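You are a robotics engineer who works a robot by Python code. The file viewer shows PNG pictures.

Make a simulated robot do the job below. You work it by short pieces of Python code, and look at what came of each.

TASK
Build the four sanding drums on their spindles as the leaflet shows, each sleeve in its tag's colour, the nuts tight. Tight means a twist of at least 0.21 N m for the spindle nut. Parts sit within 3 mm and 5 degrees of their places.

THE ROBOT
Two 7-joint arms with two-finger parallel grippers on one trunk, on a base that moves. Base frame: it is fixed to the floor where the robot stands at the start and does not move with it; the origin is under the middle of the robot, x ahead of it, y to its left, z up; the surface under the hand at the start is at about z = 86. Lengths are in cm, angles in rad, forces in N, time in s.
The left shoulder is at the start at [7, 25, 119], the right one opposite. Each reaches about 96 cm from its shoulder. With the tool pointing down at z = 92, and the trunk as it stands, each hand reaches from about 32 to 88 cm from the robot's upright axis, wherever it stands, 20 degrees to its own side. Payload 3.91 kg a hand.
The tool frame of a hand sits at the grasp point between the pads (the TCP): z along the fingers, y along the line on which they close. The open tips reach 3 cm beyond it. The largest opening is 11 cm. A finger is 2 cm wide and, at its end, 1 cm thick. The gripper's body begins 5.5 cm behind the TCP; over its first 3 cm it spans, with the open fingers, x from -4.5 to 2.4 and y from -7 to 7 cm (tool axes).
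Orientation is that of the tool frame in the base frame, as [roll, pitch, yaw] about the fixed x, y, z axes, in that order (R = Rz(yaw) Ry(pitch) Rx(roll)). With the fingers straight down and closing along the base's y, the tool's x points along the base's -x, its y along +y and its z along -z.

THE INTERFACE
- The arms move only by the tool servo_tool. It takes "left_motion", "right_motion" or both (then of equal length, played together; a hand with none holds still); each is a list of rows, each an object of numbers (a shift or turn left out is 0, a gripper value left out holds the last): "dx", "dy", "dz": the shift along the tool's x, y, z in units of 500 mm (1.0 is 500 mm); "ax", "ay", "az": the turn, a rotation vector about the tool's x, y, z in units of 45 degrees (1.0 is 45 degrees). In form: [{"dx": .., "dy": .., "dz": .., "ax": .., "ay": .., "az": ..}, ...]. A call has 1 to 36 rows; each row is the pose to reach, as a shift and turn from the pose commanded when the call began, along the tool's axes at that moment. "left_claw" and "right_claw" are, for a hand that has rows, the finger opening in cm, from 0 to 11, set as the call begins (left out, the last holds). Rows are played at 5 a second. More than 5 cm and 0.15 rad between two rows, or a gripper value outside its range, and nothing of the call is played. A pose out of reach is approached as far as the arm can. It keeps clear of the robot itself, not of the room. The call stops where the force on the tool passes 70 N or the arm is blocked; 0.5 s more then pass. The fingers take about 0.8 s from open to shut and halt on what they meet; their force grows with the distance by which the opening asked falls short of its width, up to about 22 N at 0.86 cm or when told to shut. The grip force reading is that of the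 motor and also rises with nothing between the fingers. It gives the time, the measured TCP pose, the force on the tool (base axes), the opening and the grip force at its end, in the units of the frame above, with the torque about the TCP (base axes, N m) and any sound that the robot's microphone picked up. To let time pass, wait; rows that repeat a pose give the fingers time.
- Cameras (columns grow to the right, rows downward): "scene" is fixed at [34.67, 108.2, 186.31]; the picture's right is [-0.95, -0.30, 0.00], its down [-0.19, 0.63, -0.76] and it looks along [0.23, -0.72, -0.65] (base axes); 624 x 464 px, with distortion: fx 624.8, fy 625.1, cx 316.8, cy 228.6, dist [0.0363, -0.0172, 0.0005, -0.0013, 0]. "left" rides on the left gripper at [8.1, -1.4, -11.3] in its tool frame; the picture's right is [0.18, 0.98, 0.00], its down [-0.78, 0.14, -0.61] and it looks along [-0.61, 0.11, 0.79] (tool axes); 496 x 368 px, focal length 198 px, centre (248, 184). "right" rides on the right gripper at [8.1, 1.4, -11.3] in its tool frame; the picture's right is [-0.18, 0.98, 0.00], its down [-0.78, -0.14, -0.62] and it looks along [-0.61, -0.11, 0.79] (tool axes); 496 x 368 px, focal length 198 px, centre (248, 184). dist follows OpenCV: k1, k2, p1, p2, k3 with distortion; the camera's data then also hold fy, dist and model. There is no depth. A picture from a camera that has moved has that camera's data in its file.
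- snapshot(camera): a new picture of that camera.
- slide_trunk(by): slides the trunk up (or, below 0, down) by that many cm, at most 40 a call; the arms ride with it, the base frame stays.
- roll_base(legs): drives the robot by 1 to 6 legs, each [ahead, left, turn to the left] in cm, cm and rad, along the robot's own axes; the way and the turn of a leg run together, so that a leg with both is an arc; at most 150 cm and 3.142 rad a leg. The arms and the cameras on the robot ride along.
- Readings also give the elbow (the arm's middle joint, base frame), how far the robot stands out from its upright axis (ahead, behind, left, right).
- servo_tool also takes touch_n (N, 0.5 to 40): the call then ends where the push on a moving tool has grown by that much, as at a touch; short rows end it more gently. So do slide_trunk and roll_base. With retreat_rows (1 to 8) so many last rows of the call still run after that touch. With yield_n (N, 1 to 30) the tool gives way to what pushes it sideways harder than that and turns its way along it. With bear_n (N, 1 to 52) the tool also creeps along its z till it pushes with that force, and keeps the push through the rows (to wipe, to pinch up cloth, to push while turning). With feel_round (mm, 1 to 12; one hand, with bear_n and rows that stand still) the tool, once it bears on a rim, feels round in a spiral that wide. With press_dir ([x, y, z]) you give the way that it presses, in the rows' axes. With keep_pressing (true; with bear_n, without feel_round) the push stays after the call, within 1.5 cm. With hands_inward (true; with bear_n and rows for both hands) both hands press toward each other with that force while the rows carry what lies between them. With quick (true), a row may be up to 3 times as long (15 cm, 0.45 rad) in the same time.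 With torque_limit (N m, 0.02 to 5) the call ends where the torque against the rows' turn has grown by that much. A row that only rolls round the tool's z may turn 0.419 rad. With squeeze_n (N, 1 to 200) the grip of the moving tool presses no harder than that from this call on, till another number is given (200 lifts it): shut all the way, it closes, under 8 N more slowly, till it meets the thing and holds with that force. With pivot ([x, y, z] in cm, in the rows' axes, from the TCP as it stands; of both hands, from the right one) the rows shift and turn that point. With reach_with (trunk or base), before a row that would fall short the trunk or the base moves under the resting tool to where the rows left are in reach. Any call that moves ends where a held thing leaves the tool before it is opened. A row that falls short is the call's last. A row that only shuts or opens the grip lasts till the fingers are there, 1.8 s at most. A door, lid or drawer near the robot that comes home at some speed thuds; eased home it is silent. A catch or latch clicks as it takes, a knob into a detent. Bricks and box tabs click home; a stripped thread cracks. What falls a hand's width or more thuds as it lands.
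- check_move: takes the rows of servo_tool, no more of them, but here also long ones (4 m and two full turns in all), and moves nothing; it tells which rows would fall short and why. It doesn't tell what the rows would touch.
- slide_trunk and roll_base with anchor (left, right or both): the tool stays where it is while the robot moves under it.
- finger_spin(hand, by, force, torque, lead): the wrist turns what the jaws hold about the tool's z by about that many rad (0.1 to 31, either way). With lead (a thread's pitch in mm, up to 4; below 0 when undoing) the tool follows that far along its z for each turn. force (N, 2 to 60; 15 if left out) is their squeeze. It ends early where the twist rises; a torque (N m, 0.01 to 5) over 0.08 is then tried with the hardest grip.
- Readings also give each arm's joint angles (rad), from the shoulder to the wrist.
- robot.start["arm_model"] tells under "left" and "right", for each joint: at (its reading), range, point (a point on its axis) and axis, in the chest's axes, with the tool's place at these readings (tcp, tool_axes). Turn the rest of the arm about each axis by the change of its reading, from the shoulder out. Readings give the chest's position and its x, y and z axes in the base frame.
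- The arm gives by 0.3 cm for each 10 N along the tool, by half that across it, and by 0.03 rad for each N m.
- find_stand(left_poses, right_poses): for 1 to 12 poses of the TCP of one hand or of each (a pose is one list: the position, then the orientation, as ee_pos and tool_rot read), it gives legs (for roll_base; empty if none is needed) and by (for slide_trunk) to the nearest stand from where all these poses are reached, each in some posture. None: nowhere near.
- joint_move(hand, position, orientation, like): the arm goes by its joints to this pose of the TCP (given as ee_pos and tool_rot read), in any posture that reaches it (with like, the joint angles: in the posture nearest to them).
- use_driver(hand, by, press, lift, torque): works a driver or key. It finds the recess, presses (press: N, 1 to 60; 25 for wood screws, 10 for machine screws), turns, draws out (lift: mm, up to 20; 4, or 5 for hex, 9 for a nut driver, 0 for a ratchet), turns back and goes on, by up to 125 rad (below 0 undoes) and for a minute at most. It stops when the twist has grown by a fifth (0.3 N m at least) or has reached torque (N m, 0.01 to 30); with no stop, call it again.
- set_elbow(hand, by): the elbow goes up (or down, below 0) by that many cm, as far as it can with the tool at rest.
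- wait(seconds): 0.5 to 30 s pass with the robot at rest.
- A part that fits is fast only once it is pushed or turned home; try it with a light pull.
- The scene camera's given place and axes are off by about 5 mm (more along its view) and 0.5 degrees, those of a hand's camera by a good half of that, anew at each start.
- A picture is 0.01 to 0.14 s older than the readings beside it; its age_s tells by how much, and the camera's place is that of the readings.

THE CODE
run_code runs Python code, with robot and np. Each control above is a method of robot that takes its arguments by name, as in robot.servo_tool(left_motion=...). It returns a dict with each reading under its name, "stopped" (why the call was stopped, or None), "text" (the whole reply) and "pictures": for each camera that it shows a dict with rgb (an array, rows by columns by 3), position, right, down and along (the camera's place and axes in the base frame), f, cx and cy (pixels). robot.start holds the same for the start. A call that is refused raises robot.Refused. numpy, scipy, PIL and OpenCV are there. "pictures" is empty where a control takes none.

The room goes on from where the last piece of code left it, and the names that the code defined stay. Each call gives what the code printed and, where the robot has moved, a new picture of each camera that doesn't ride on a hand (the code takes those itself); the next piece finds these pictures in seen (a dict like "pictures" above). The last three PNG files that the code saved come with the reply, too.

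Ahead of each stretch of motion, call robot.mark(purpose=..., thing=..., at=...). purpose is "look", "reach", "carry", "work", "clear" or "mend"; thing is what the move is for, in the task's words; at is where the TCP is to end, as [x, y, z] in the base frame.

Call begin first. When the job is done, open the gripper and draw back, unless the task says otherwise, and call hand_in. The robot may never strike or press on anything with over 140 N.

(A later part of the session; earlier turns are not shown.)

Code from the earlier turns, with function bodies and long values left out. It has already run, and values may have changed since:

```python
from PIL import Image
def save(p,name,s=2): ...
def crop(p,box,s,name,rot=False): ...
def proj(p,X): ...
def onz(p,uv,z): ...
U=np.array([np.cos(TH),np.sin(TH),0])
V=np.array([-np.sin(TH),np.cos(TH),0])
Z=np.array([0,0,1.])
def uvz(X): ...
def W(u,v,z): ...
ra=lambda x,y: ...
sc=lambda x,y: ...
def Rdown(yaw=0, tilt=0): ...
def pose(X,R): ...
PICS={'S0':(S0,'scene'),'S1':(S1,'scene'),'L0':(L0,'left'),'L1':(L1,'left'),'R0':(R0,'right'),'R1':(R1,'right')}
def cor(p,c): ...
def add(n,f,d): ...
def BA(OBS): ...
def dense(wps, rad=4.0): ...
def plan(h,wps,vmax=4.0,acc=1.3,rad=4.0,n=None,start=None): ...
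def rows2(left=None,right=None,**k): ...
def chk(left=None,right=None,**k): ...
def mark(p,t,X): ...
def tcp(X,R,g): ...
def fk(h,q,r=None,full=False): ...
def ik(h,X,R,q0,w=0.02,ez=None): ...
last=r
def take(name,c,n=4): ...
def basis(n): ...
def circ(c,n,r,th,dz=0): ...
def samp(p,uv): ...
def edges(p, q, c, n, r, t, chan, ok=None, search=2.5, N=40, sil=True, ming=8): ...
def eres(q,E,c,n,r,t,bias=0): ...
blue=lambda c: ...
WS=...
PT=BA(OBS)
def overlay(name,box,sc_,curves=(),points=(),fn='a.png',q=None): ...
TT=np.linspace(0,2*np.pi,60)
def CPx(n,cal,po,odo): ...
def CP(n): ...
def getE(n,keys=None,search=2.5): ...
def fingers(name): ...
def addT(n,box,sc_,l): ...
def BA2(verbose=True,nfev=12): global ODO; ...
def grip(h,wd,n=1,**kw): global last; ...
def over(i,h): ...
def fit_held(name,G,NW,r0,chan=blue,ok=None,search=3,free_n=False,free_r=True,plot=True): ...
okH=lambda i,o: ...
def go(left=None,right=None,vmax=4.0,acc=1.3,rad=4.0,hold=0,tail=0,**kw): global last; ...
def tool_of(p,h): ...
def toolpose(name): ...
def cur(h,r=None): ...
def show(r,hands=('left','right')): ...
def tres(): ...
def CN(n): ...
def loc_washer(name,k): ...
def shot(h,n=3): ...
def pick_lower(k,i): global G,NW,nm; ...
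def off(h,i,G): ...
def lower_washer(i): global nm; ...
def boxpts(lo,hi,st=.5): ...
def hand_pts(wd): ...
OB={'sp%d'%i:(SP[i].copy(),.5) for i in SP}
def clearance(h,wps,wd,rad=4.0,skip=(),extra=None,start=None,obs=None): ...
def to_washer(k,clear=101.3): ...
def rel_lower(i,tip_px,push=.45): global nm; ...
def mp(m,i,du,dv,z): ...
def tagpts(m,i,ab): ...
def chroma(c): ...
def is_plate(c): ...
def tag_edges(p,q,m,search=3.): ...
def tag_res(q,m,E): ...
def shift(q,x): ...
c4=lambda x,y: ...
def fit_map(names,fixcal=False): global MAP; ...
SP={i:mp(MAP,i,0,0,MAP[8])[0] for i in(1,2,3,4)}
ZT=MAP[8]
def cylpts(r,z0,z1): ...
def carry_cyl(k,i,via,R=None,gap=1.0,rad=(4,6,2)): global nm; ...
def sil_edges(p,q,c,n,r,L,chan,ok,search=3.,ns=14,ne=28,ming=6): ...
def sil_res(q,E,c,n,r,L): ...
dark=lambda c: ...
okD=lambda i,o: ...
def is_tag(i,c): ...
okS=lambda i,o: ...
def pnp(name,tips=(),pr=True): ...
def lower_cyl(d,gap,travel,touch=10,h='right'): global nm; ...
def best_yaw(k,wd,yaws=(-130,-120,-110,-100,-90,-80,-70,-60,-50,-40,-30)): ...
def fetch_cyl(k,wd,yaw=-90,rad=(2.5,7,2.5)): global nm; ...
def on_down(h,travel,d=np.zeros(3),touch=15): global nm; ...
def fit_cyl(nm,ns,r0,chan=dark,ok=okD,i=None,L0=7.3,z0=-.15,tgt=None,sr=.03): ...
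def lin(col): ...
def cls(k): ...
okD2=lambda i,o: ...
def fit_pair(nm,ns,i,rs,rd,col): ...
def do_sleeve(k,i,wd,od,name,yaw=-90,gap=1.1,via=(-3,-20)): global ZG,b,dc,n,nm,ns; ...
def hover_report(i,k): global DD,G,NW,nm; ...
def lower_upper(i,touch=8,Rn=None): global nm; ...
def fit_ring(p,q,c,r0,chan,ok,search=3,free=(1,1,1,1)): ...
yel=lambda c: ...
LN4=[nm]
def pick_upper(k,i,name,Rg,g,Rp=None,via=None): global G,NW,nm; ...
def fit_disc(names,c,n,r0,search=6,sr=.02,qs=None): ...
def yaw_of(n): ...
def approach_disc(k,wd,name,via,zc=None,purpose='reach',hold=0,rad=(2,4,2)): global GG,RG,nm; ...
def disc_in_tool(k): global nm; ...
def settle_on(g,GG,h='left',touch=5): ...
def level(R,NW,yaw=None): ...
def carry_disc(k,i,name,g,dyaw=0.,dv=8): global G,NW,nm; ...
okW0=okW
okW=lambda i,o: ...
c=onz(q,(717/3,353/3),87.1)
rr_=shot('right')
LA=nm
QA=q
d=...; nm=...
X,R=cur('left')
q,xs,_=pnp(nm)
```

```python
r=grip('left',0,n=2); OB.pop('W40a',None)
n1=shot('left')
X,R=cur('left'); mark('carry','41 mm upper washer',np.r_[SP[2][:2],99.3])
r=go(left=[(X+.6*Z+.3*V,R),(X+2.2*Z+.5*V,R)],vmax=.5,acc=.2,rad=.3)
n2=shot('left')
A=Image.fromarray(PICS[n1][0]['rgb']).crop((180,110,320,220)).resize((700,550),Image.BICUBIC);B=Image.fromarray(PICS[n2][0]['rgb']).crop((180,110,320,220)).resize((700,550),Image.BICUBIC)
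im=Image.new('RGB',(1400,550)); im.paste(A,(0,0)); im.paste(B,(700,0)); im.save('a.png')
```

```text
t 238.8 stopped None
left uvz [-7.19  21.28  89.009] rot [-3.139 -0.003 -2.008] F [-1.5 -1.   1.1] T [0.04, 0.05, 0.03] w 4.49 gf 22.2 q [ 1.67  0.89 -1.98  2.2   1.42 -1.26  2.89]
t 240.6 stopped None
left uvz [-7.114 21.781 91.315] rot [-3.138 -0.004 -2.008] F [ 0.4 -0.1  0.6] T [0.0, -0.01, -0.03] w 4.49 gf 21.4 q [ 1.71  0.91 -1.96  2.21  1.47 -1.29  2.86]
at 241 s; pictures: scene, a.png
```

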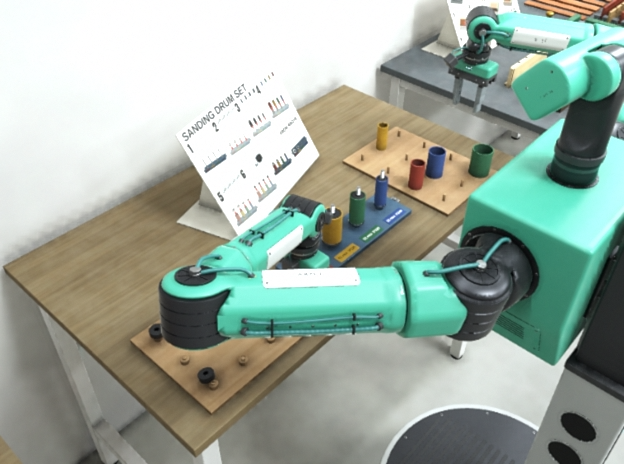

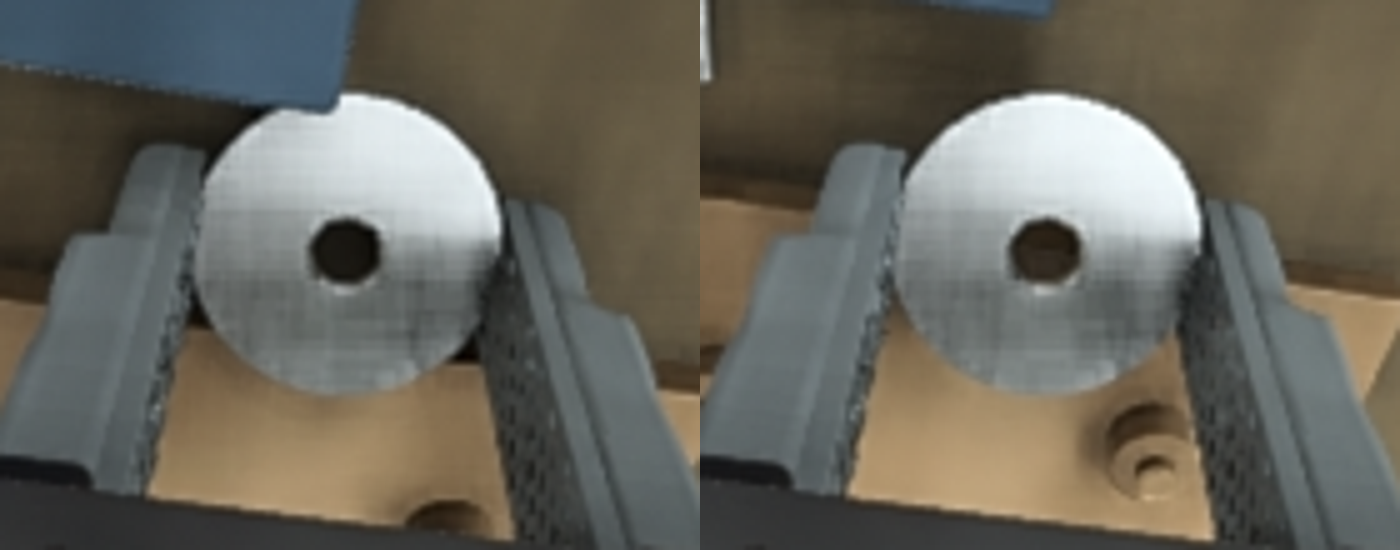

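```python
X,R=cur('left'); NW=R.T@WS['W40a']['n']; G=np.array([0.,0,2.4])+.3*NW
okH=lambda i,o:(i[2]>110 and i[2]-o[2]>30)
G,NW,rr,E=fit_held(n2,G,NW,2.35,ok=okH); Rp=level(R,NW)
def carry_slow(i,k,Rp,via):
    wp=via+[(tcp(over(i,3.2),Rp,G),Rp),(tcp(over(i,1.7),Rp,G),Rp)]; rad=[3]*(len(wp)-2)+[1.4]
    chk(left=wp,rad=rad,vmax=2,acc=.35)
    if clearance('left',wp,2*WS[k]['r'],rad,skip=[p for p in OB if p[0]=='p'],extra=circ(G,NW,WS[k]['r'],TT,.6))<.5: print('NOT MOVED'); return
    r=go(left=wp,rad=rad,vmax=2,acc=.35)
    if not r['stopped']: hover_report(i,k)
carry_slow(2,'W40a',Rp,[(tcp(W(-7,21,101.5),Rp,G),Rp)])
```

```text
held: shift [-0.026 -0.056] d 4.708 tilt deg [ 0.007 -0.011] n 48 med res 0.10527174956869818
every row is in reach
clearance {'sp1': 1.85, 'sp2': 1.94, 'on1': 2.94, 'on2': 2.84}
t 245.5 stopped None
left uvz [ -0.181   4.974 102.288] rot [-3.139 -0.238 -2.007] F [-0.4 -0.6 -0.3] T [0.01, -0.01, 0.02] w 4.49 gf 22.2 q [ 1.8   0.57 -1.76  1.94  1.78 -1.22  2.9 ]
held: shift [0.006 0.012] d 4.718 tilt deg [ 0.002 -0.011] n 54 med res 0.09634686177356283
L77 edges 64 {} shift [-0.114 -0.008  0.064] rot [-0.008  0.028 -0.031] r 0.5 res 0.07
G [0.114 0.018 2.119] washer [ -0.307   4.356 100.319] offset [ 0.072  0.108 -1.551] lean [ 0.253 -0.034]
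box [204 121]
at 246 s; pictures: scene, a.png
```

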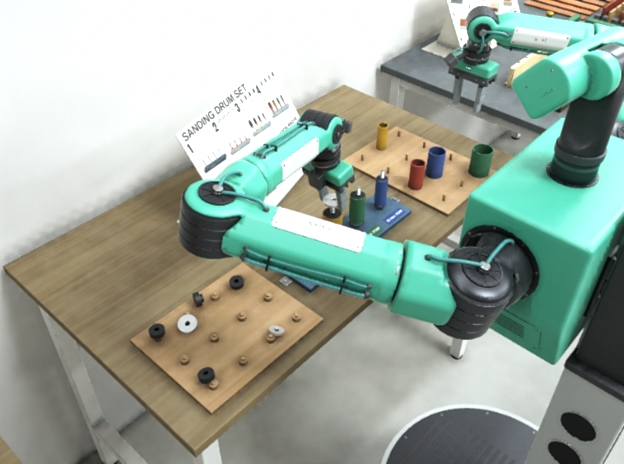

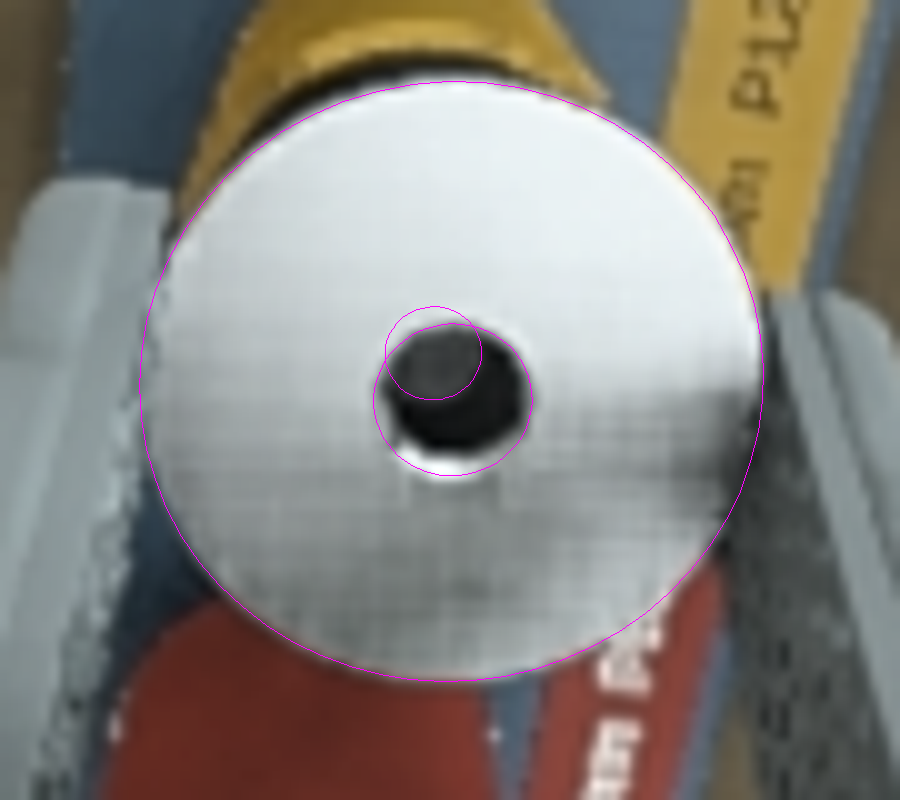

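```python
def lower_upper(i,touch=8,ztop=97.09):
    global nm
    X,R=cur('left'); zt=ZT-DD[2]; d=np.r_[DD[:2],0]
    r=go(left=[(X+d+Z*(ZT+.8-zt),R),(X+d+Z*(ztop-.05-zt),R)],vmax=.4,acc=.25,rad=.15,touch_n=touch)
    nm=shot('left',2); q,xs,_=pnp(nm); X,R=toolpose(nm); print('washer top',uvz(X+xs[:3]+R@G)); crop(PICS[nm][0],(100,80,400,250),4,'a.png')
lower_upper(2)
```

```text
t 248.1 stopped stopped in row 10 (left hand): the force on the tool changed by as much as was asked; the commanded pose now lies on the row's line, as far along as the tool got
left uvz [ 0.014  5.18  99.619] rot [-3.139 -0.237 -2.007] F [ 1.3 -0.7  1. ] T [-0.06, 0.0, -0.01] w 4.49 gf 21.9 q [ 1.75  0.57 -1.78  1.94  1.73 -1.18  2.9 ]
L78 edges 63 {} shift [-0.19  -0.054 -0.03 ] rot [-0.011  0.024 -0.083] r 0.5 res 0.08
washer top [-0.187  4.517 97.557]
at 248 s; pictures: scene, a.png
```

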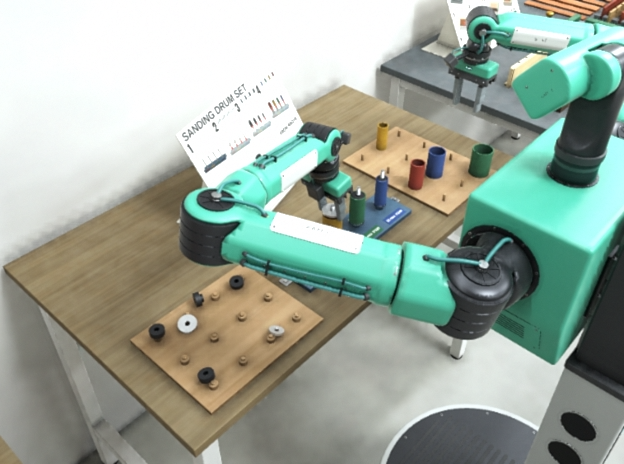

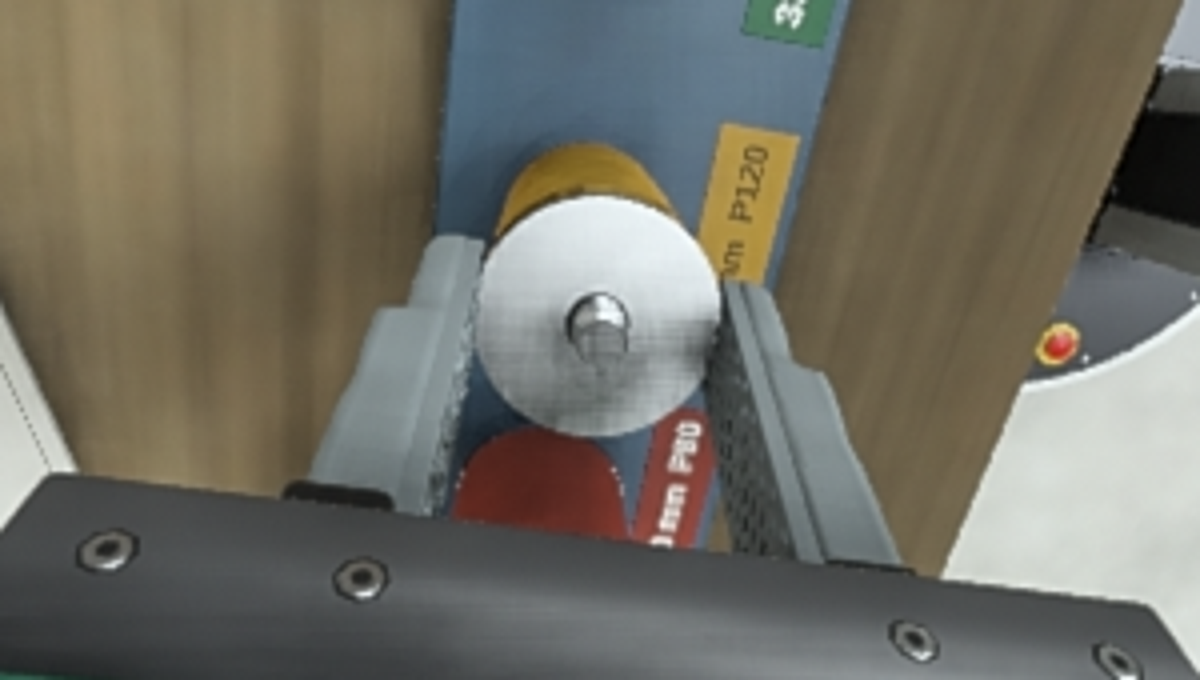

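```python
okW=okW0
OB['on2']=(np.r_[SP[2][:2],97.1],2.35)
ns=shot('scene',6)
d=fit_disc([LA,LN4[1],LN4[0],ns],WS['W25b']['c'],WS['W25b']['n'],1.56,3,qs={LA:QA})
WS['W25b']=d; print(np.degrees(yaw_of(d['n'])))
X,R=cur('left')
for yaw in (yaw_of(d['n']),np.radians(98)):
    Rg=Rdown(yaw); chk(left=[(X+4*Z,R),(W(-7,26,104),Rg),(d['c']+8*Z,Rg),(d['c']+2.1*Z,Rg)])
    qq,e=ik('left',d['c']+2.1*Z,Rg,np.array(last['left_joint angles'])+[0,.5,0,0,0,0,-.1],ez=119); print(qq,e)
```

```text
disc [-9.791 32.17  87.803] n [ 0.11  -0.38   0.919] tilt 23.3 d 3.12 [60, 60, 60, 58] 0.51
106.12294891885203
every row is in reach
[ 1.692  1.226 -1.993  2.248  1.407 -1.303  2.884] 1.5206130982312287e-05
every row is in reach
[ 1.692  1.226 -1.993  2.248  1.407 -1.303  2.742] 1.3114203313687622e-05
at 248 s; pictures: scene
```

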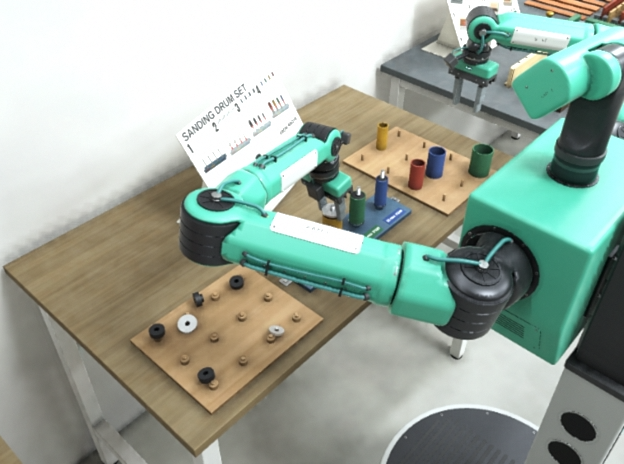

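```python
X,R=cur('left')
if approach_disc('W25b',5.7,'25 mm upper washer',lambda w:[(X+4.5*Z,R),(W(-7,24,104),Rdown(np.radians(98)))],zc=2.35,hold=3,rad=(2,6,2)):
    g,NW=disc_in_tool('W25b'); settle_on(g,GG,touch=3); g,NW=disc_in_tool('W25b')
```

```text
yaw 106.12294891885203 g [0.   0.   2.35] n in tool [ 0.395 -0.    -0.919]
every row is in reach
clearance {'sp1': 2.16, 'sp2': 2.06, 'on2': 0.24, 'peg01': 2.07, 'W25b': 1.28}
clearance {'peg01': 2.05}
NOT MOVED
at 248 s; pictures: scene
```

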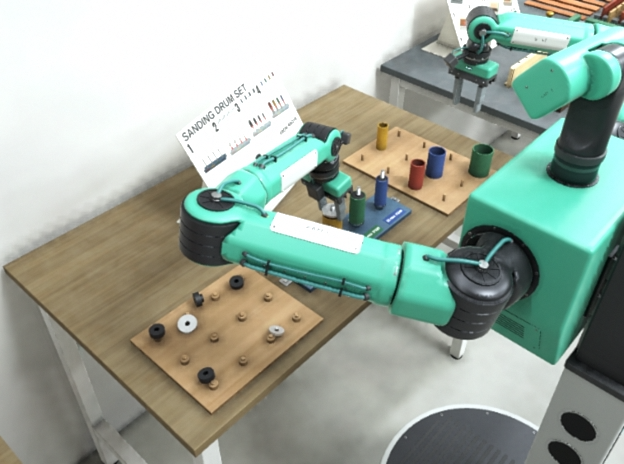

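```python
X,R=cur('left')
if approach_disc('W25b',6.0,'25 mm upper washer',lambda w:[(X+4.5*Z,R),(W(-7,24,104),Rdown(np.radians(98)))],zc=2.35,hold=3,rad=(2,6,2)):
    g,NW=disc_in_tool('W25b'); settle_on(g,GG,touch=3); g,NW=disc_in_tool('W25b')
```

```text
yaw 106.12294891885203 g [0.   0.   2.35] n in tool [ 0.395 -0.    -0.919]
every row is in reach
clearance {'sp1': 2.17, 'sp2': 2.21, 'on2': 0.39, 'peg01': 2.21, 'W25b': 1.43}
clearance {'peg01': 2.19}
t 252.4 stopped None
left uvz [-9.854 32.507 91.376] rot [-3.137 -0.003 -1.73 ] F [-0.8 -0.9 -0.2] T [-0.01, 0.01, -0.03] w 5.98 gf 0.1 q [ 1.77  1.24 -2.02  2.27  1.44 -1.33  2.88]
disc middle in tool [ 0.094 -0.007  3.933] normal [ 0.384  0.006 -0.923] moved [ 0.018  0.129 -0.082] 72 reading z 91.45 picture z 91.38
t 253.8 stopped None
left uvz [-9.905 32.287 89.891] rot [ 3.141  0.005 -1.725] F [ 0.7 -0.8 -0.1] T [-0.04, -0.01, 0.0] w 5.98 gf 0.1 q [ 1.73  1.22 -2.03  2.26  1.42 -1.31  2.9 ]
disc middle in tool [-0.078 -0.08   2.503] normal [ 0.368  0.018 -0.93 ] moved [-0.038  0.116 -0.137] 71 reading z 90.1 picture z 89.89
at 254 s; pictures: scene, a.png
```

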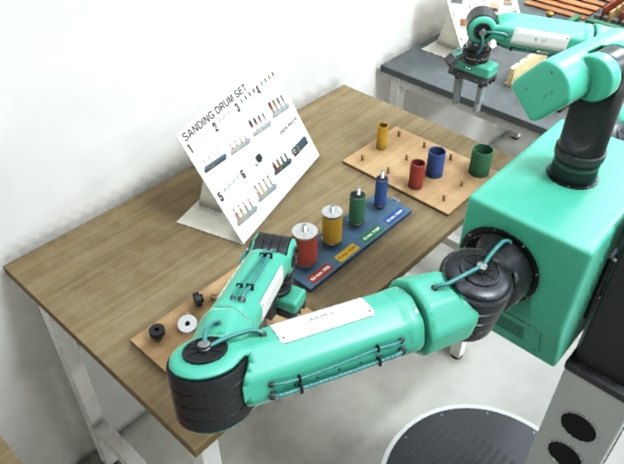

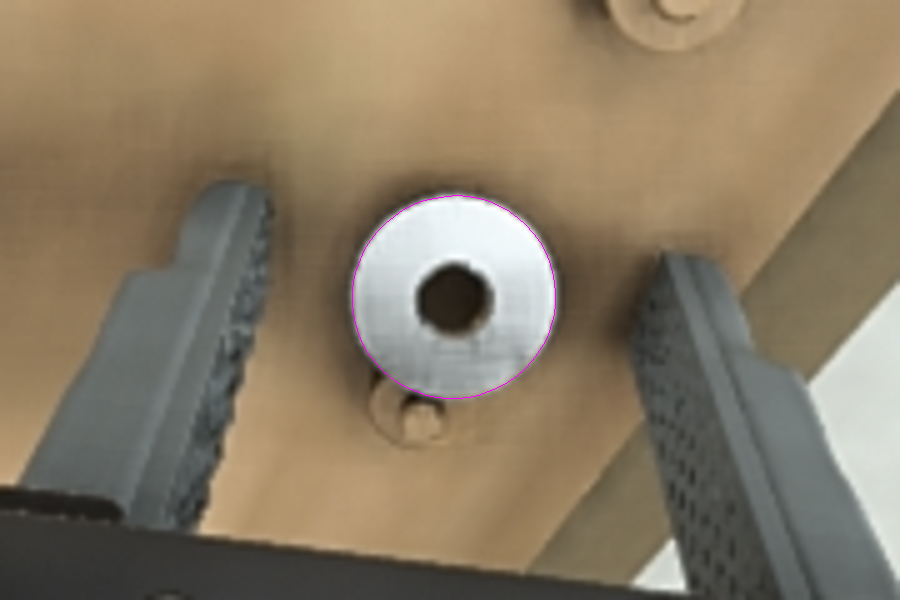

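```python
def take_disc(k,i,name,g,dyaw,via):
    global G,NW
    r=grip('left',0,n=2); OB.pop(k,None)
    if not -.3<r['left_grip_width']-2*WS[k]['r']<0: print('GRIP?'); return
    n1=shot('left'); X,R=toolpose(n1); NW=R.T@WS[k]['n']; G=np.array([g[0],0,g[2]-.05])+.3*NW
    G,NW,rr,E=fit_held(n1,G,NW,WS[k]['r'],ok=okH); Rp=level(R,NW,dyaw)
    mark('carry',name,tcp(np.r_[SP[i][:2],97.1],Rp,G))
    carry_slow(i,k,Rp,[(X+4*Z+.6*WS[k]['n'],R),(tcp(via,Rp,G),Rp)])
take_disc('W25b',4,'25 mm upper washer',g,np.radians(-30),W(-5,19,102))
```

```text
t 254.6 stopped None
left uvz [-9.934 32.272 89.915] rot [ 3.139  0.006 -1.725] F [-0.3 -1.2  2.8] T [0.01, -0.02, -0.01] w 2.93 gf 22.2 q [ 1.73  1.22 -2.02  2.26  1.42 -1.31  2.9 ]
held: shift [-0.016 -0.027] d 3.094 tilt deg [-0.002  0.001] n 63 med res 0.1389356934292728
every row is in reach
clearance {'sp1': 2.23, 'sp2': 2.04, 'sp3': 2.18, 'sp4': 1.26, 'on4': 2.8}
t 262.3 stopped None
left uvz [  0.29  -13.065 102.591] rot [ 3.139 -0.4   -2.248] F [0.6 0.9 0.1] T [0.01, 0.02, -0.01] w 2.93 gf 22.3 q [ 1.76  0.18 -1.73  1.63  1.92 -1.07  2.69]
held: shift [-0.007  0.017] d 3.100 tilt deg [-0.001 -0.001] n 51 med res 0.1545708914358015
L83 edges 18 {} shift [-0.108  0.033 -0.008] rot [ 0.011  0.012 -0.002] r 0.5 res 0.1
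G [0.045 0.035 2.179] washer [ -0.069 -13.888 100.593] offset [-0.147 -0.028 -1.825] lean [-0.044  0.012]
box [204 121]
at 262 s; pictures: scene, a.png
```

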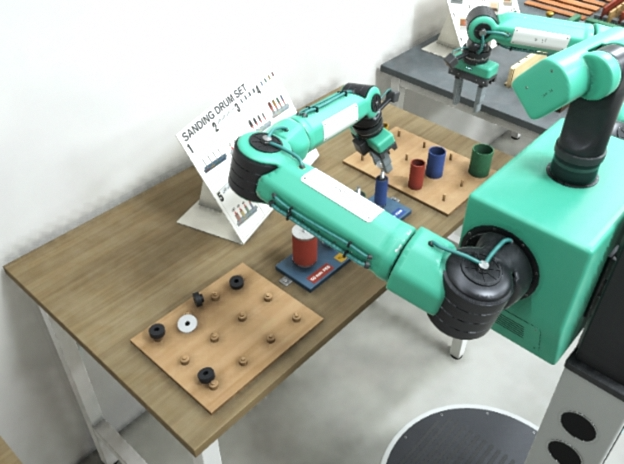

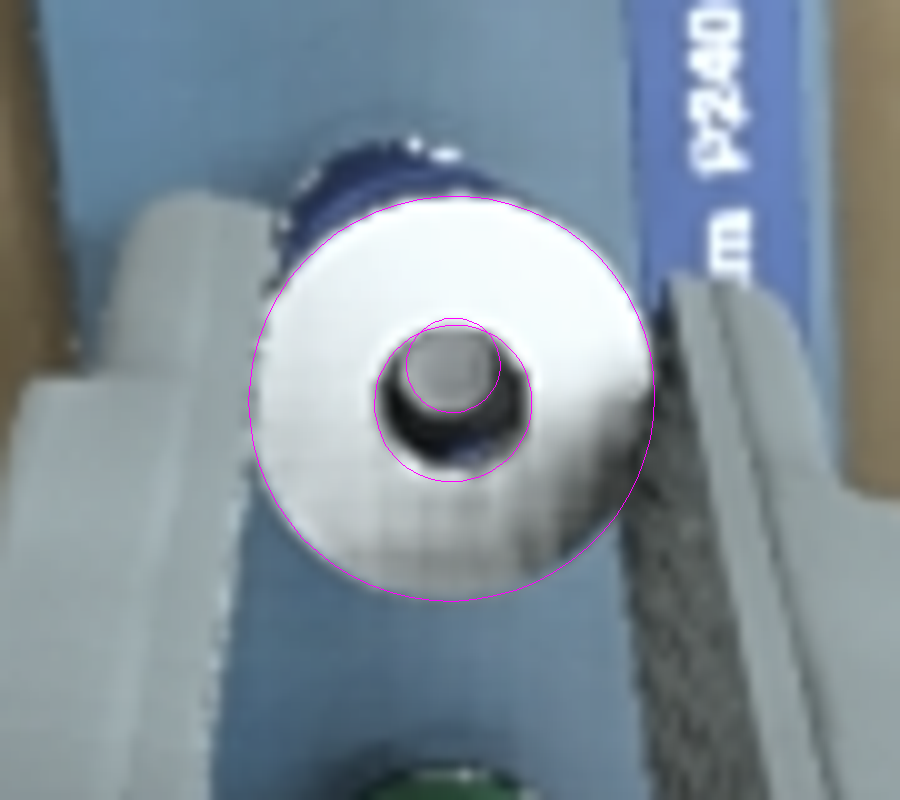

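```python
DD=DD+.03*U
lower_upper(4,ztop=97.2)
```

```text
t 265.3 stopped stopped in row 11 (left hand): the force on the tool changed by as much as was asked; the commanded pose now lies on the row's line, as far along as the tool got
left uvz [  0.094 -13.084  99.483] rot [-3.141 -0.401 -2.248] F [ 0.7 -0.4  0.6] T [-0.02, -0.03, 0.01] w 2.94 gf 22.3 q [ 1.73  0.18 -1.77  1.64  1.88 -1.02  2.7 ]
L84 edges 25 {} shift [-0.103  0.026 -0.002] rot [ 0.007  0.012 -0.011] r 0.5 res 0.09
washer top [ -0.255 -13.917  97.493]
at 265 s; pictures: scene, a.png
```

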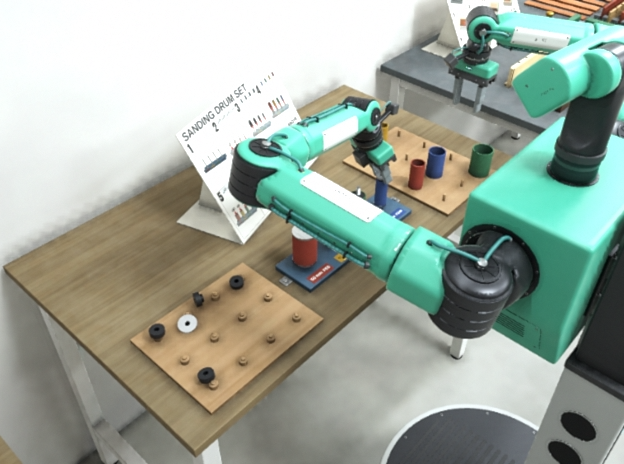

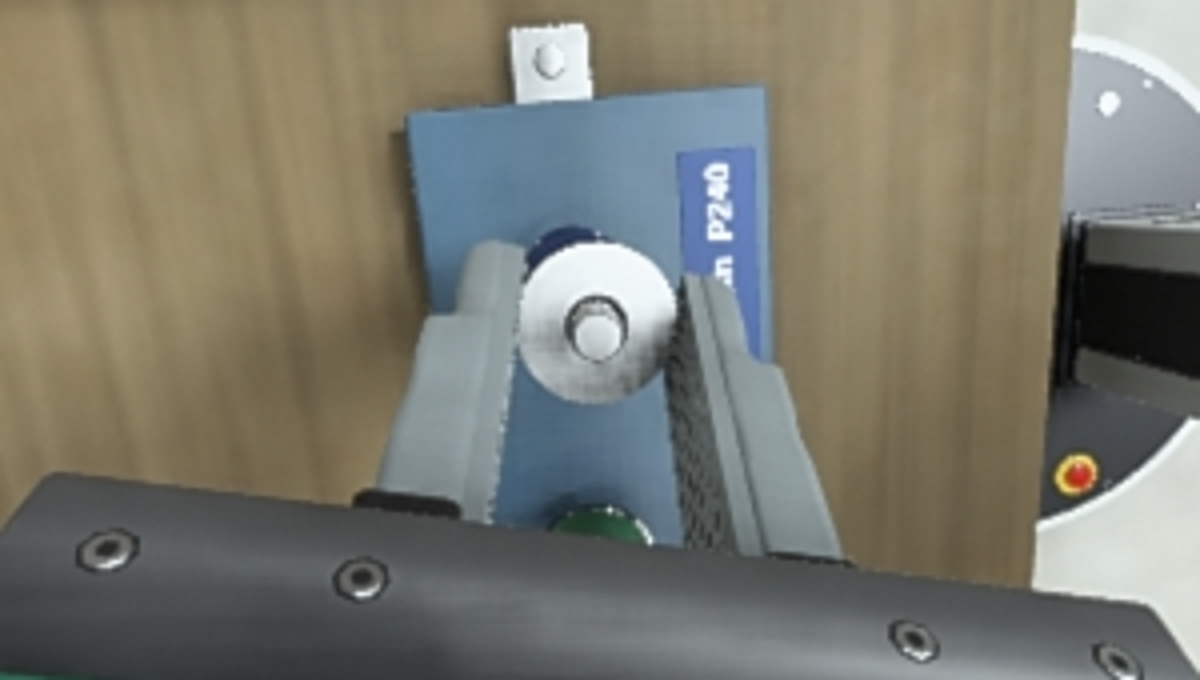

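```python
OB['on4']=(np.r_[SP[4][:2],97.1],1.55)
X,R=cur('left')
if approach_disc('W32b',5.6,'33 mm upper washer',lambda w:[(X+4.8*Z,R),(W(2,26,104.5),Rdown(np.radians(-15)))],zc=2.35,hold=3,rad=(2,9,2)):
    g,NW=disc_in_tool('W32b'); LN4.append(nm); save(PICS[nm][0],'b.png',3); settle_on(g,GG-[0,0,.1],touch=3); g,NW=disc_in_tool('W32b')
```

```text
yaw -44.266376640769906 g [0.   0.   2.35] n in tool [ 0.295 -0.    -0.956]
every row is in reach
clearance {'sp1': 2.29, 'sp2': 2.19, 'sp3': 2.93, 'sp4': 2.21, 'on4': 1.15, 'peg12': 2.46, 'peg22': 2.07, 'peg23': 1.78, 'N2': 1.12, 'W32b': 0.86}
clearance {'peg12': 2.45, 'peg22': 2.04, 'peg23': 1.76, 'N2': 0.68}
t 271.5 stopped None
left uvz [ 4.792 43.22  91.68 ] rot [-3.14  -0.006  1.934] F [ 0.1 -0.  -0.1] T [0.0, -0.01, 0.0] w 5.65 gf 0.0 q [ 1.62  1.16 -1.82  1.72  1.56 -1.37 -0.21]
disc middle in tool [-0.044  0.118  4.051] normal [ 0.308 -0.015 -0.951] moved [ 0.041 -0.038  0.082] 66 reading z 91.62 picture z 91.68
t 273.4 stopped stopped in row 6 (left hand): the force on the tool changed by as much as was asked; the commanded pose now lies on the row's line, as far along as the tool got
left uvz [ 4.898 43.29  89.991] rot [3.139 0.001 1.927] F [-0.9 -0.3  0.5] T [0.0, 0.03, 0.02] w 5.65 gf 0.0 q [ 1.59  1.16 -1.82  1.72  1.54 -1.33 -0.22]
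disc middle in tool [0.014 0.069 2.409] normal [ 0.291 -0.006 -0.957] moved [0.105 0.028 0.036] 62 reading z 90.02 picture z 89.99
at 273 s; pictures: scene, b.png, a.png
```

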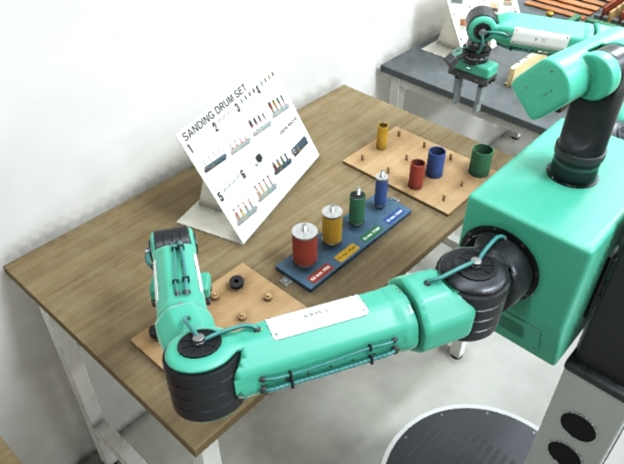

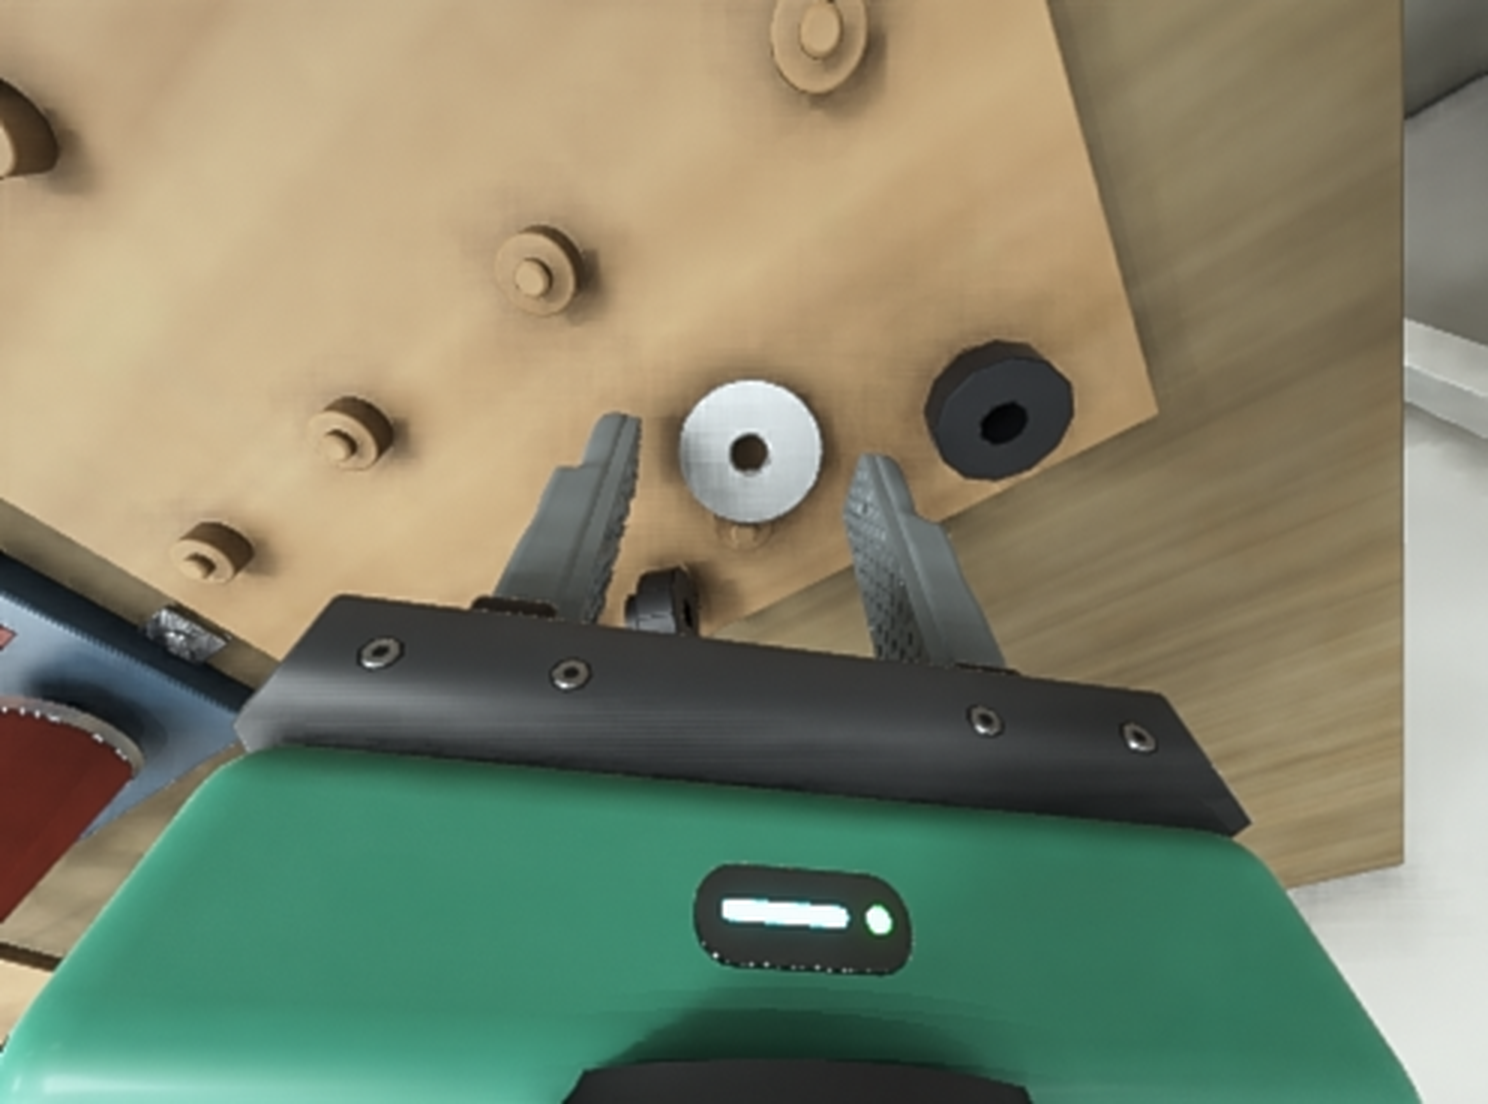

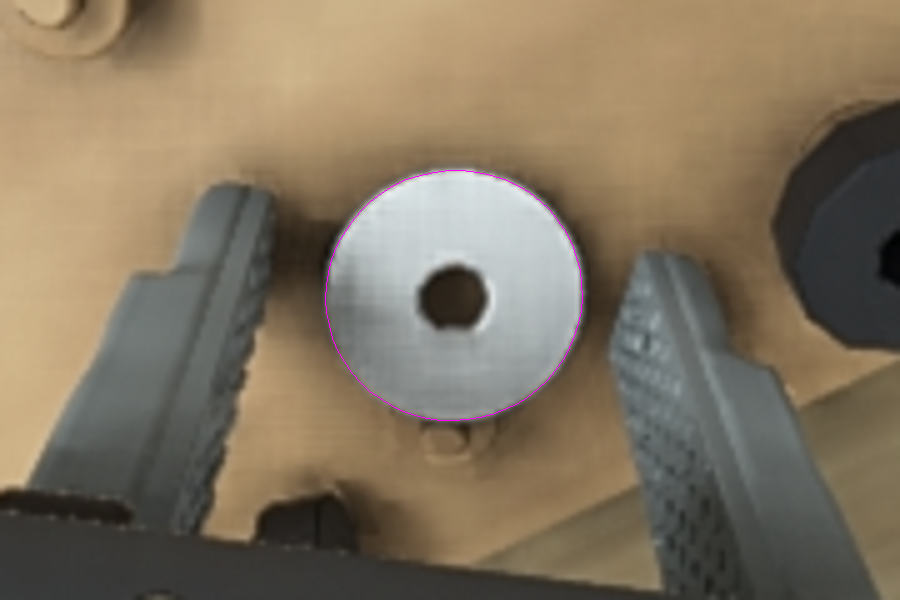

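```python
LN4.append(nm)
take_disc('W32b',3,'33 mm upper washer',g,np.radians(25),W(2,22,102))
```

```text
t 274.4 stopped None
left uvz [ 4.906 43.202 89.938] rot [3.141 0.001 1.927] F [-0.1  0.3  0.5] T [0.0, 0.0, 0.01] w 3.71 gf 21.8 q [ 1.59  1.15 -1.82  1.72  1.54 -1.34 -0.22]
held: shift [-0.053  0.077] d 3.883 tilt deg [ 0.004 -0.001] n 53 med res 0.08075694712656259
every row is in reach
clearance {'sp1': 2.34, 'sp2': 2.1, 'sp3': 1.58, 'on3': 2.76, 'N2': 1.34}
t 281.9 stopped None
left uvz [  0.414  -5.102 102.626] rot [ 3.14  -0.297  2.367] F [-0.4 -0.2 -0.3] T [-0.02, 0.0, 0.01] w 3.71 gf 21.9 q [ 1.73  0.14 -1.7   1.49  1.98 -1.64  0.99]
held: shift [ 0. -0.] d 3.873 tilt deg [-0.002 -0.001] n 62 med res 0.10196783473944926
L88 edges 144 {} shift [ 0.029 -0.032 -0.175] rot [-0.029  0.008  0.019] r 0.5 res 0.06
G [0.19  0.015 2.099] washer [ -0.302  -4.851 100.5  ] offset [ 0.076  0.125 -1.732] lean [-0.119 -0.163]
box [204 120]
at 282 s; pictures: scene, a.png
```

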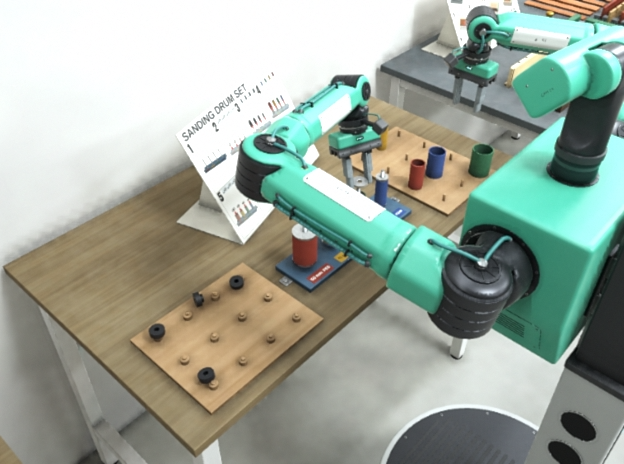

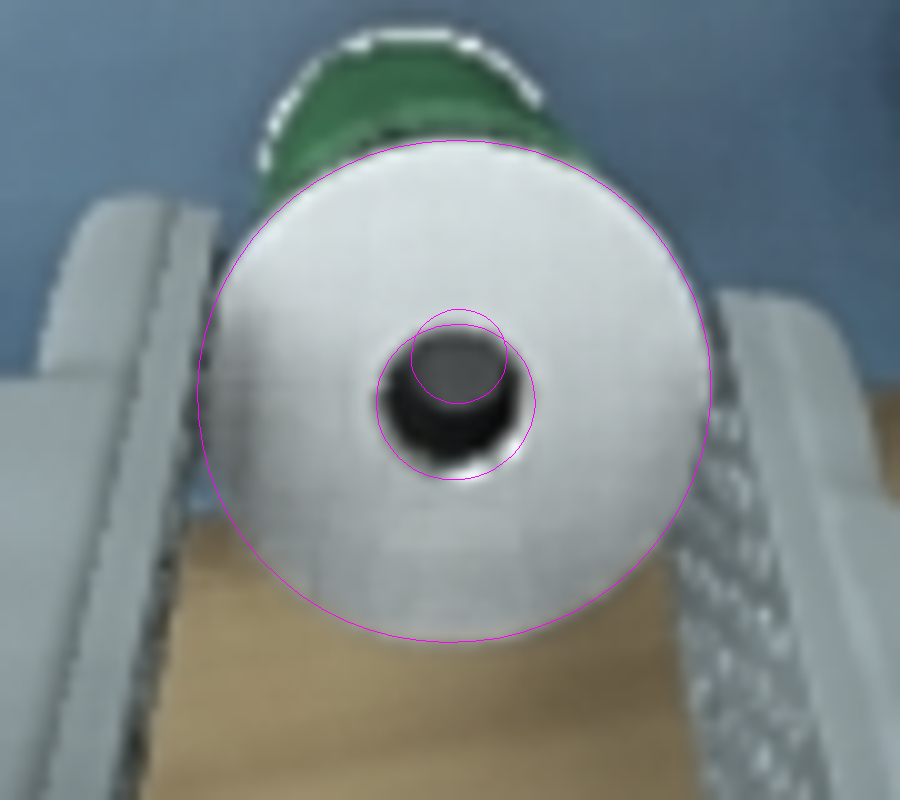

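```python
lower_upper(3,ztop=97.2)
ns=shot('scene',10); SN=ns
def tile(l,fn,s=9,hw=22):
    ims=[]
    for n,X in l:
        u0=proj(CN(n),X)[0].astype(int); sc_=1 if n[0]=='S' else 1
        dist=np.linalg.norm(CN(n)['position']-X); h=int(2.4*CN(n)['f']/((X-CN(n)['position'])@CN(n)['along']))+2
        a=np.clip((PICS[n][0]['acc']/255)**.6*255,0,255).astype(np.uint8)
        ims.append(Image.fromarray(a).crop((u0[0]-h,u0[1]-h,u0[0]+h,u0[1]+h)).resize((340,340),Image.BICUBIC))
    im=Image.new('RGB',(340*4,340*((len(ims)+3)//4)))
    for j,a in enumerate(ims): im.paste(a,(340*(j%4),340*(j//4)))
    im.save(fn)
print(LN4)
N4=W(9,37.6,88)
tile([(n,N4) for n in ['L1','R1',SN,'L6']+LN4[:3]+['L12']]+[(n,PT['N1']) for n in['L3','L8',SN]]+[(LN4[1],PT['N2'])],'b.png')
```

```text
t 284.7 stopped stopped in row 11 (left hand): the force on the tool changed by as much as was asked; the commanded pose now lies on the row's line, as far along as the tool got
left uvz [ 0.519 -4.904 99.708] rot [-3.136 -0.297  2.367] F [-1.  -3.6  0.6] T [-0.06, 0.01, 0.02] w 3.74 gf 21.7 q [ 1.68  0.14 -1.71  1.49  1.94 -1.61  0.98]
L89 edges 144 {} shift [ 0.016 -0.006 -0.091] rot [-0.036  0.013 -0.065] r 0.5 res 0.06
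washer top [-0.214 -4.643 97.665]
['L64', 'L66', 'L85', 'L86']
at 285 s; pictures: scene, a.png, b.png
```

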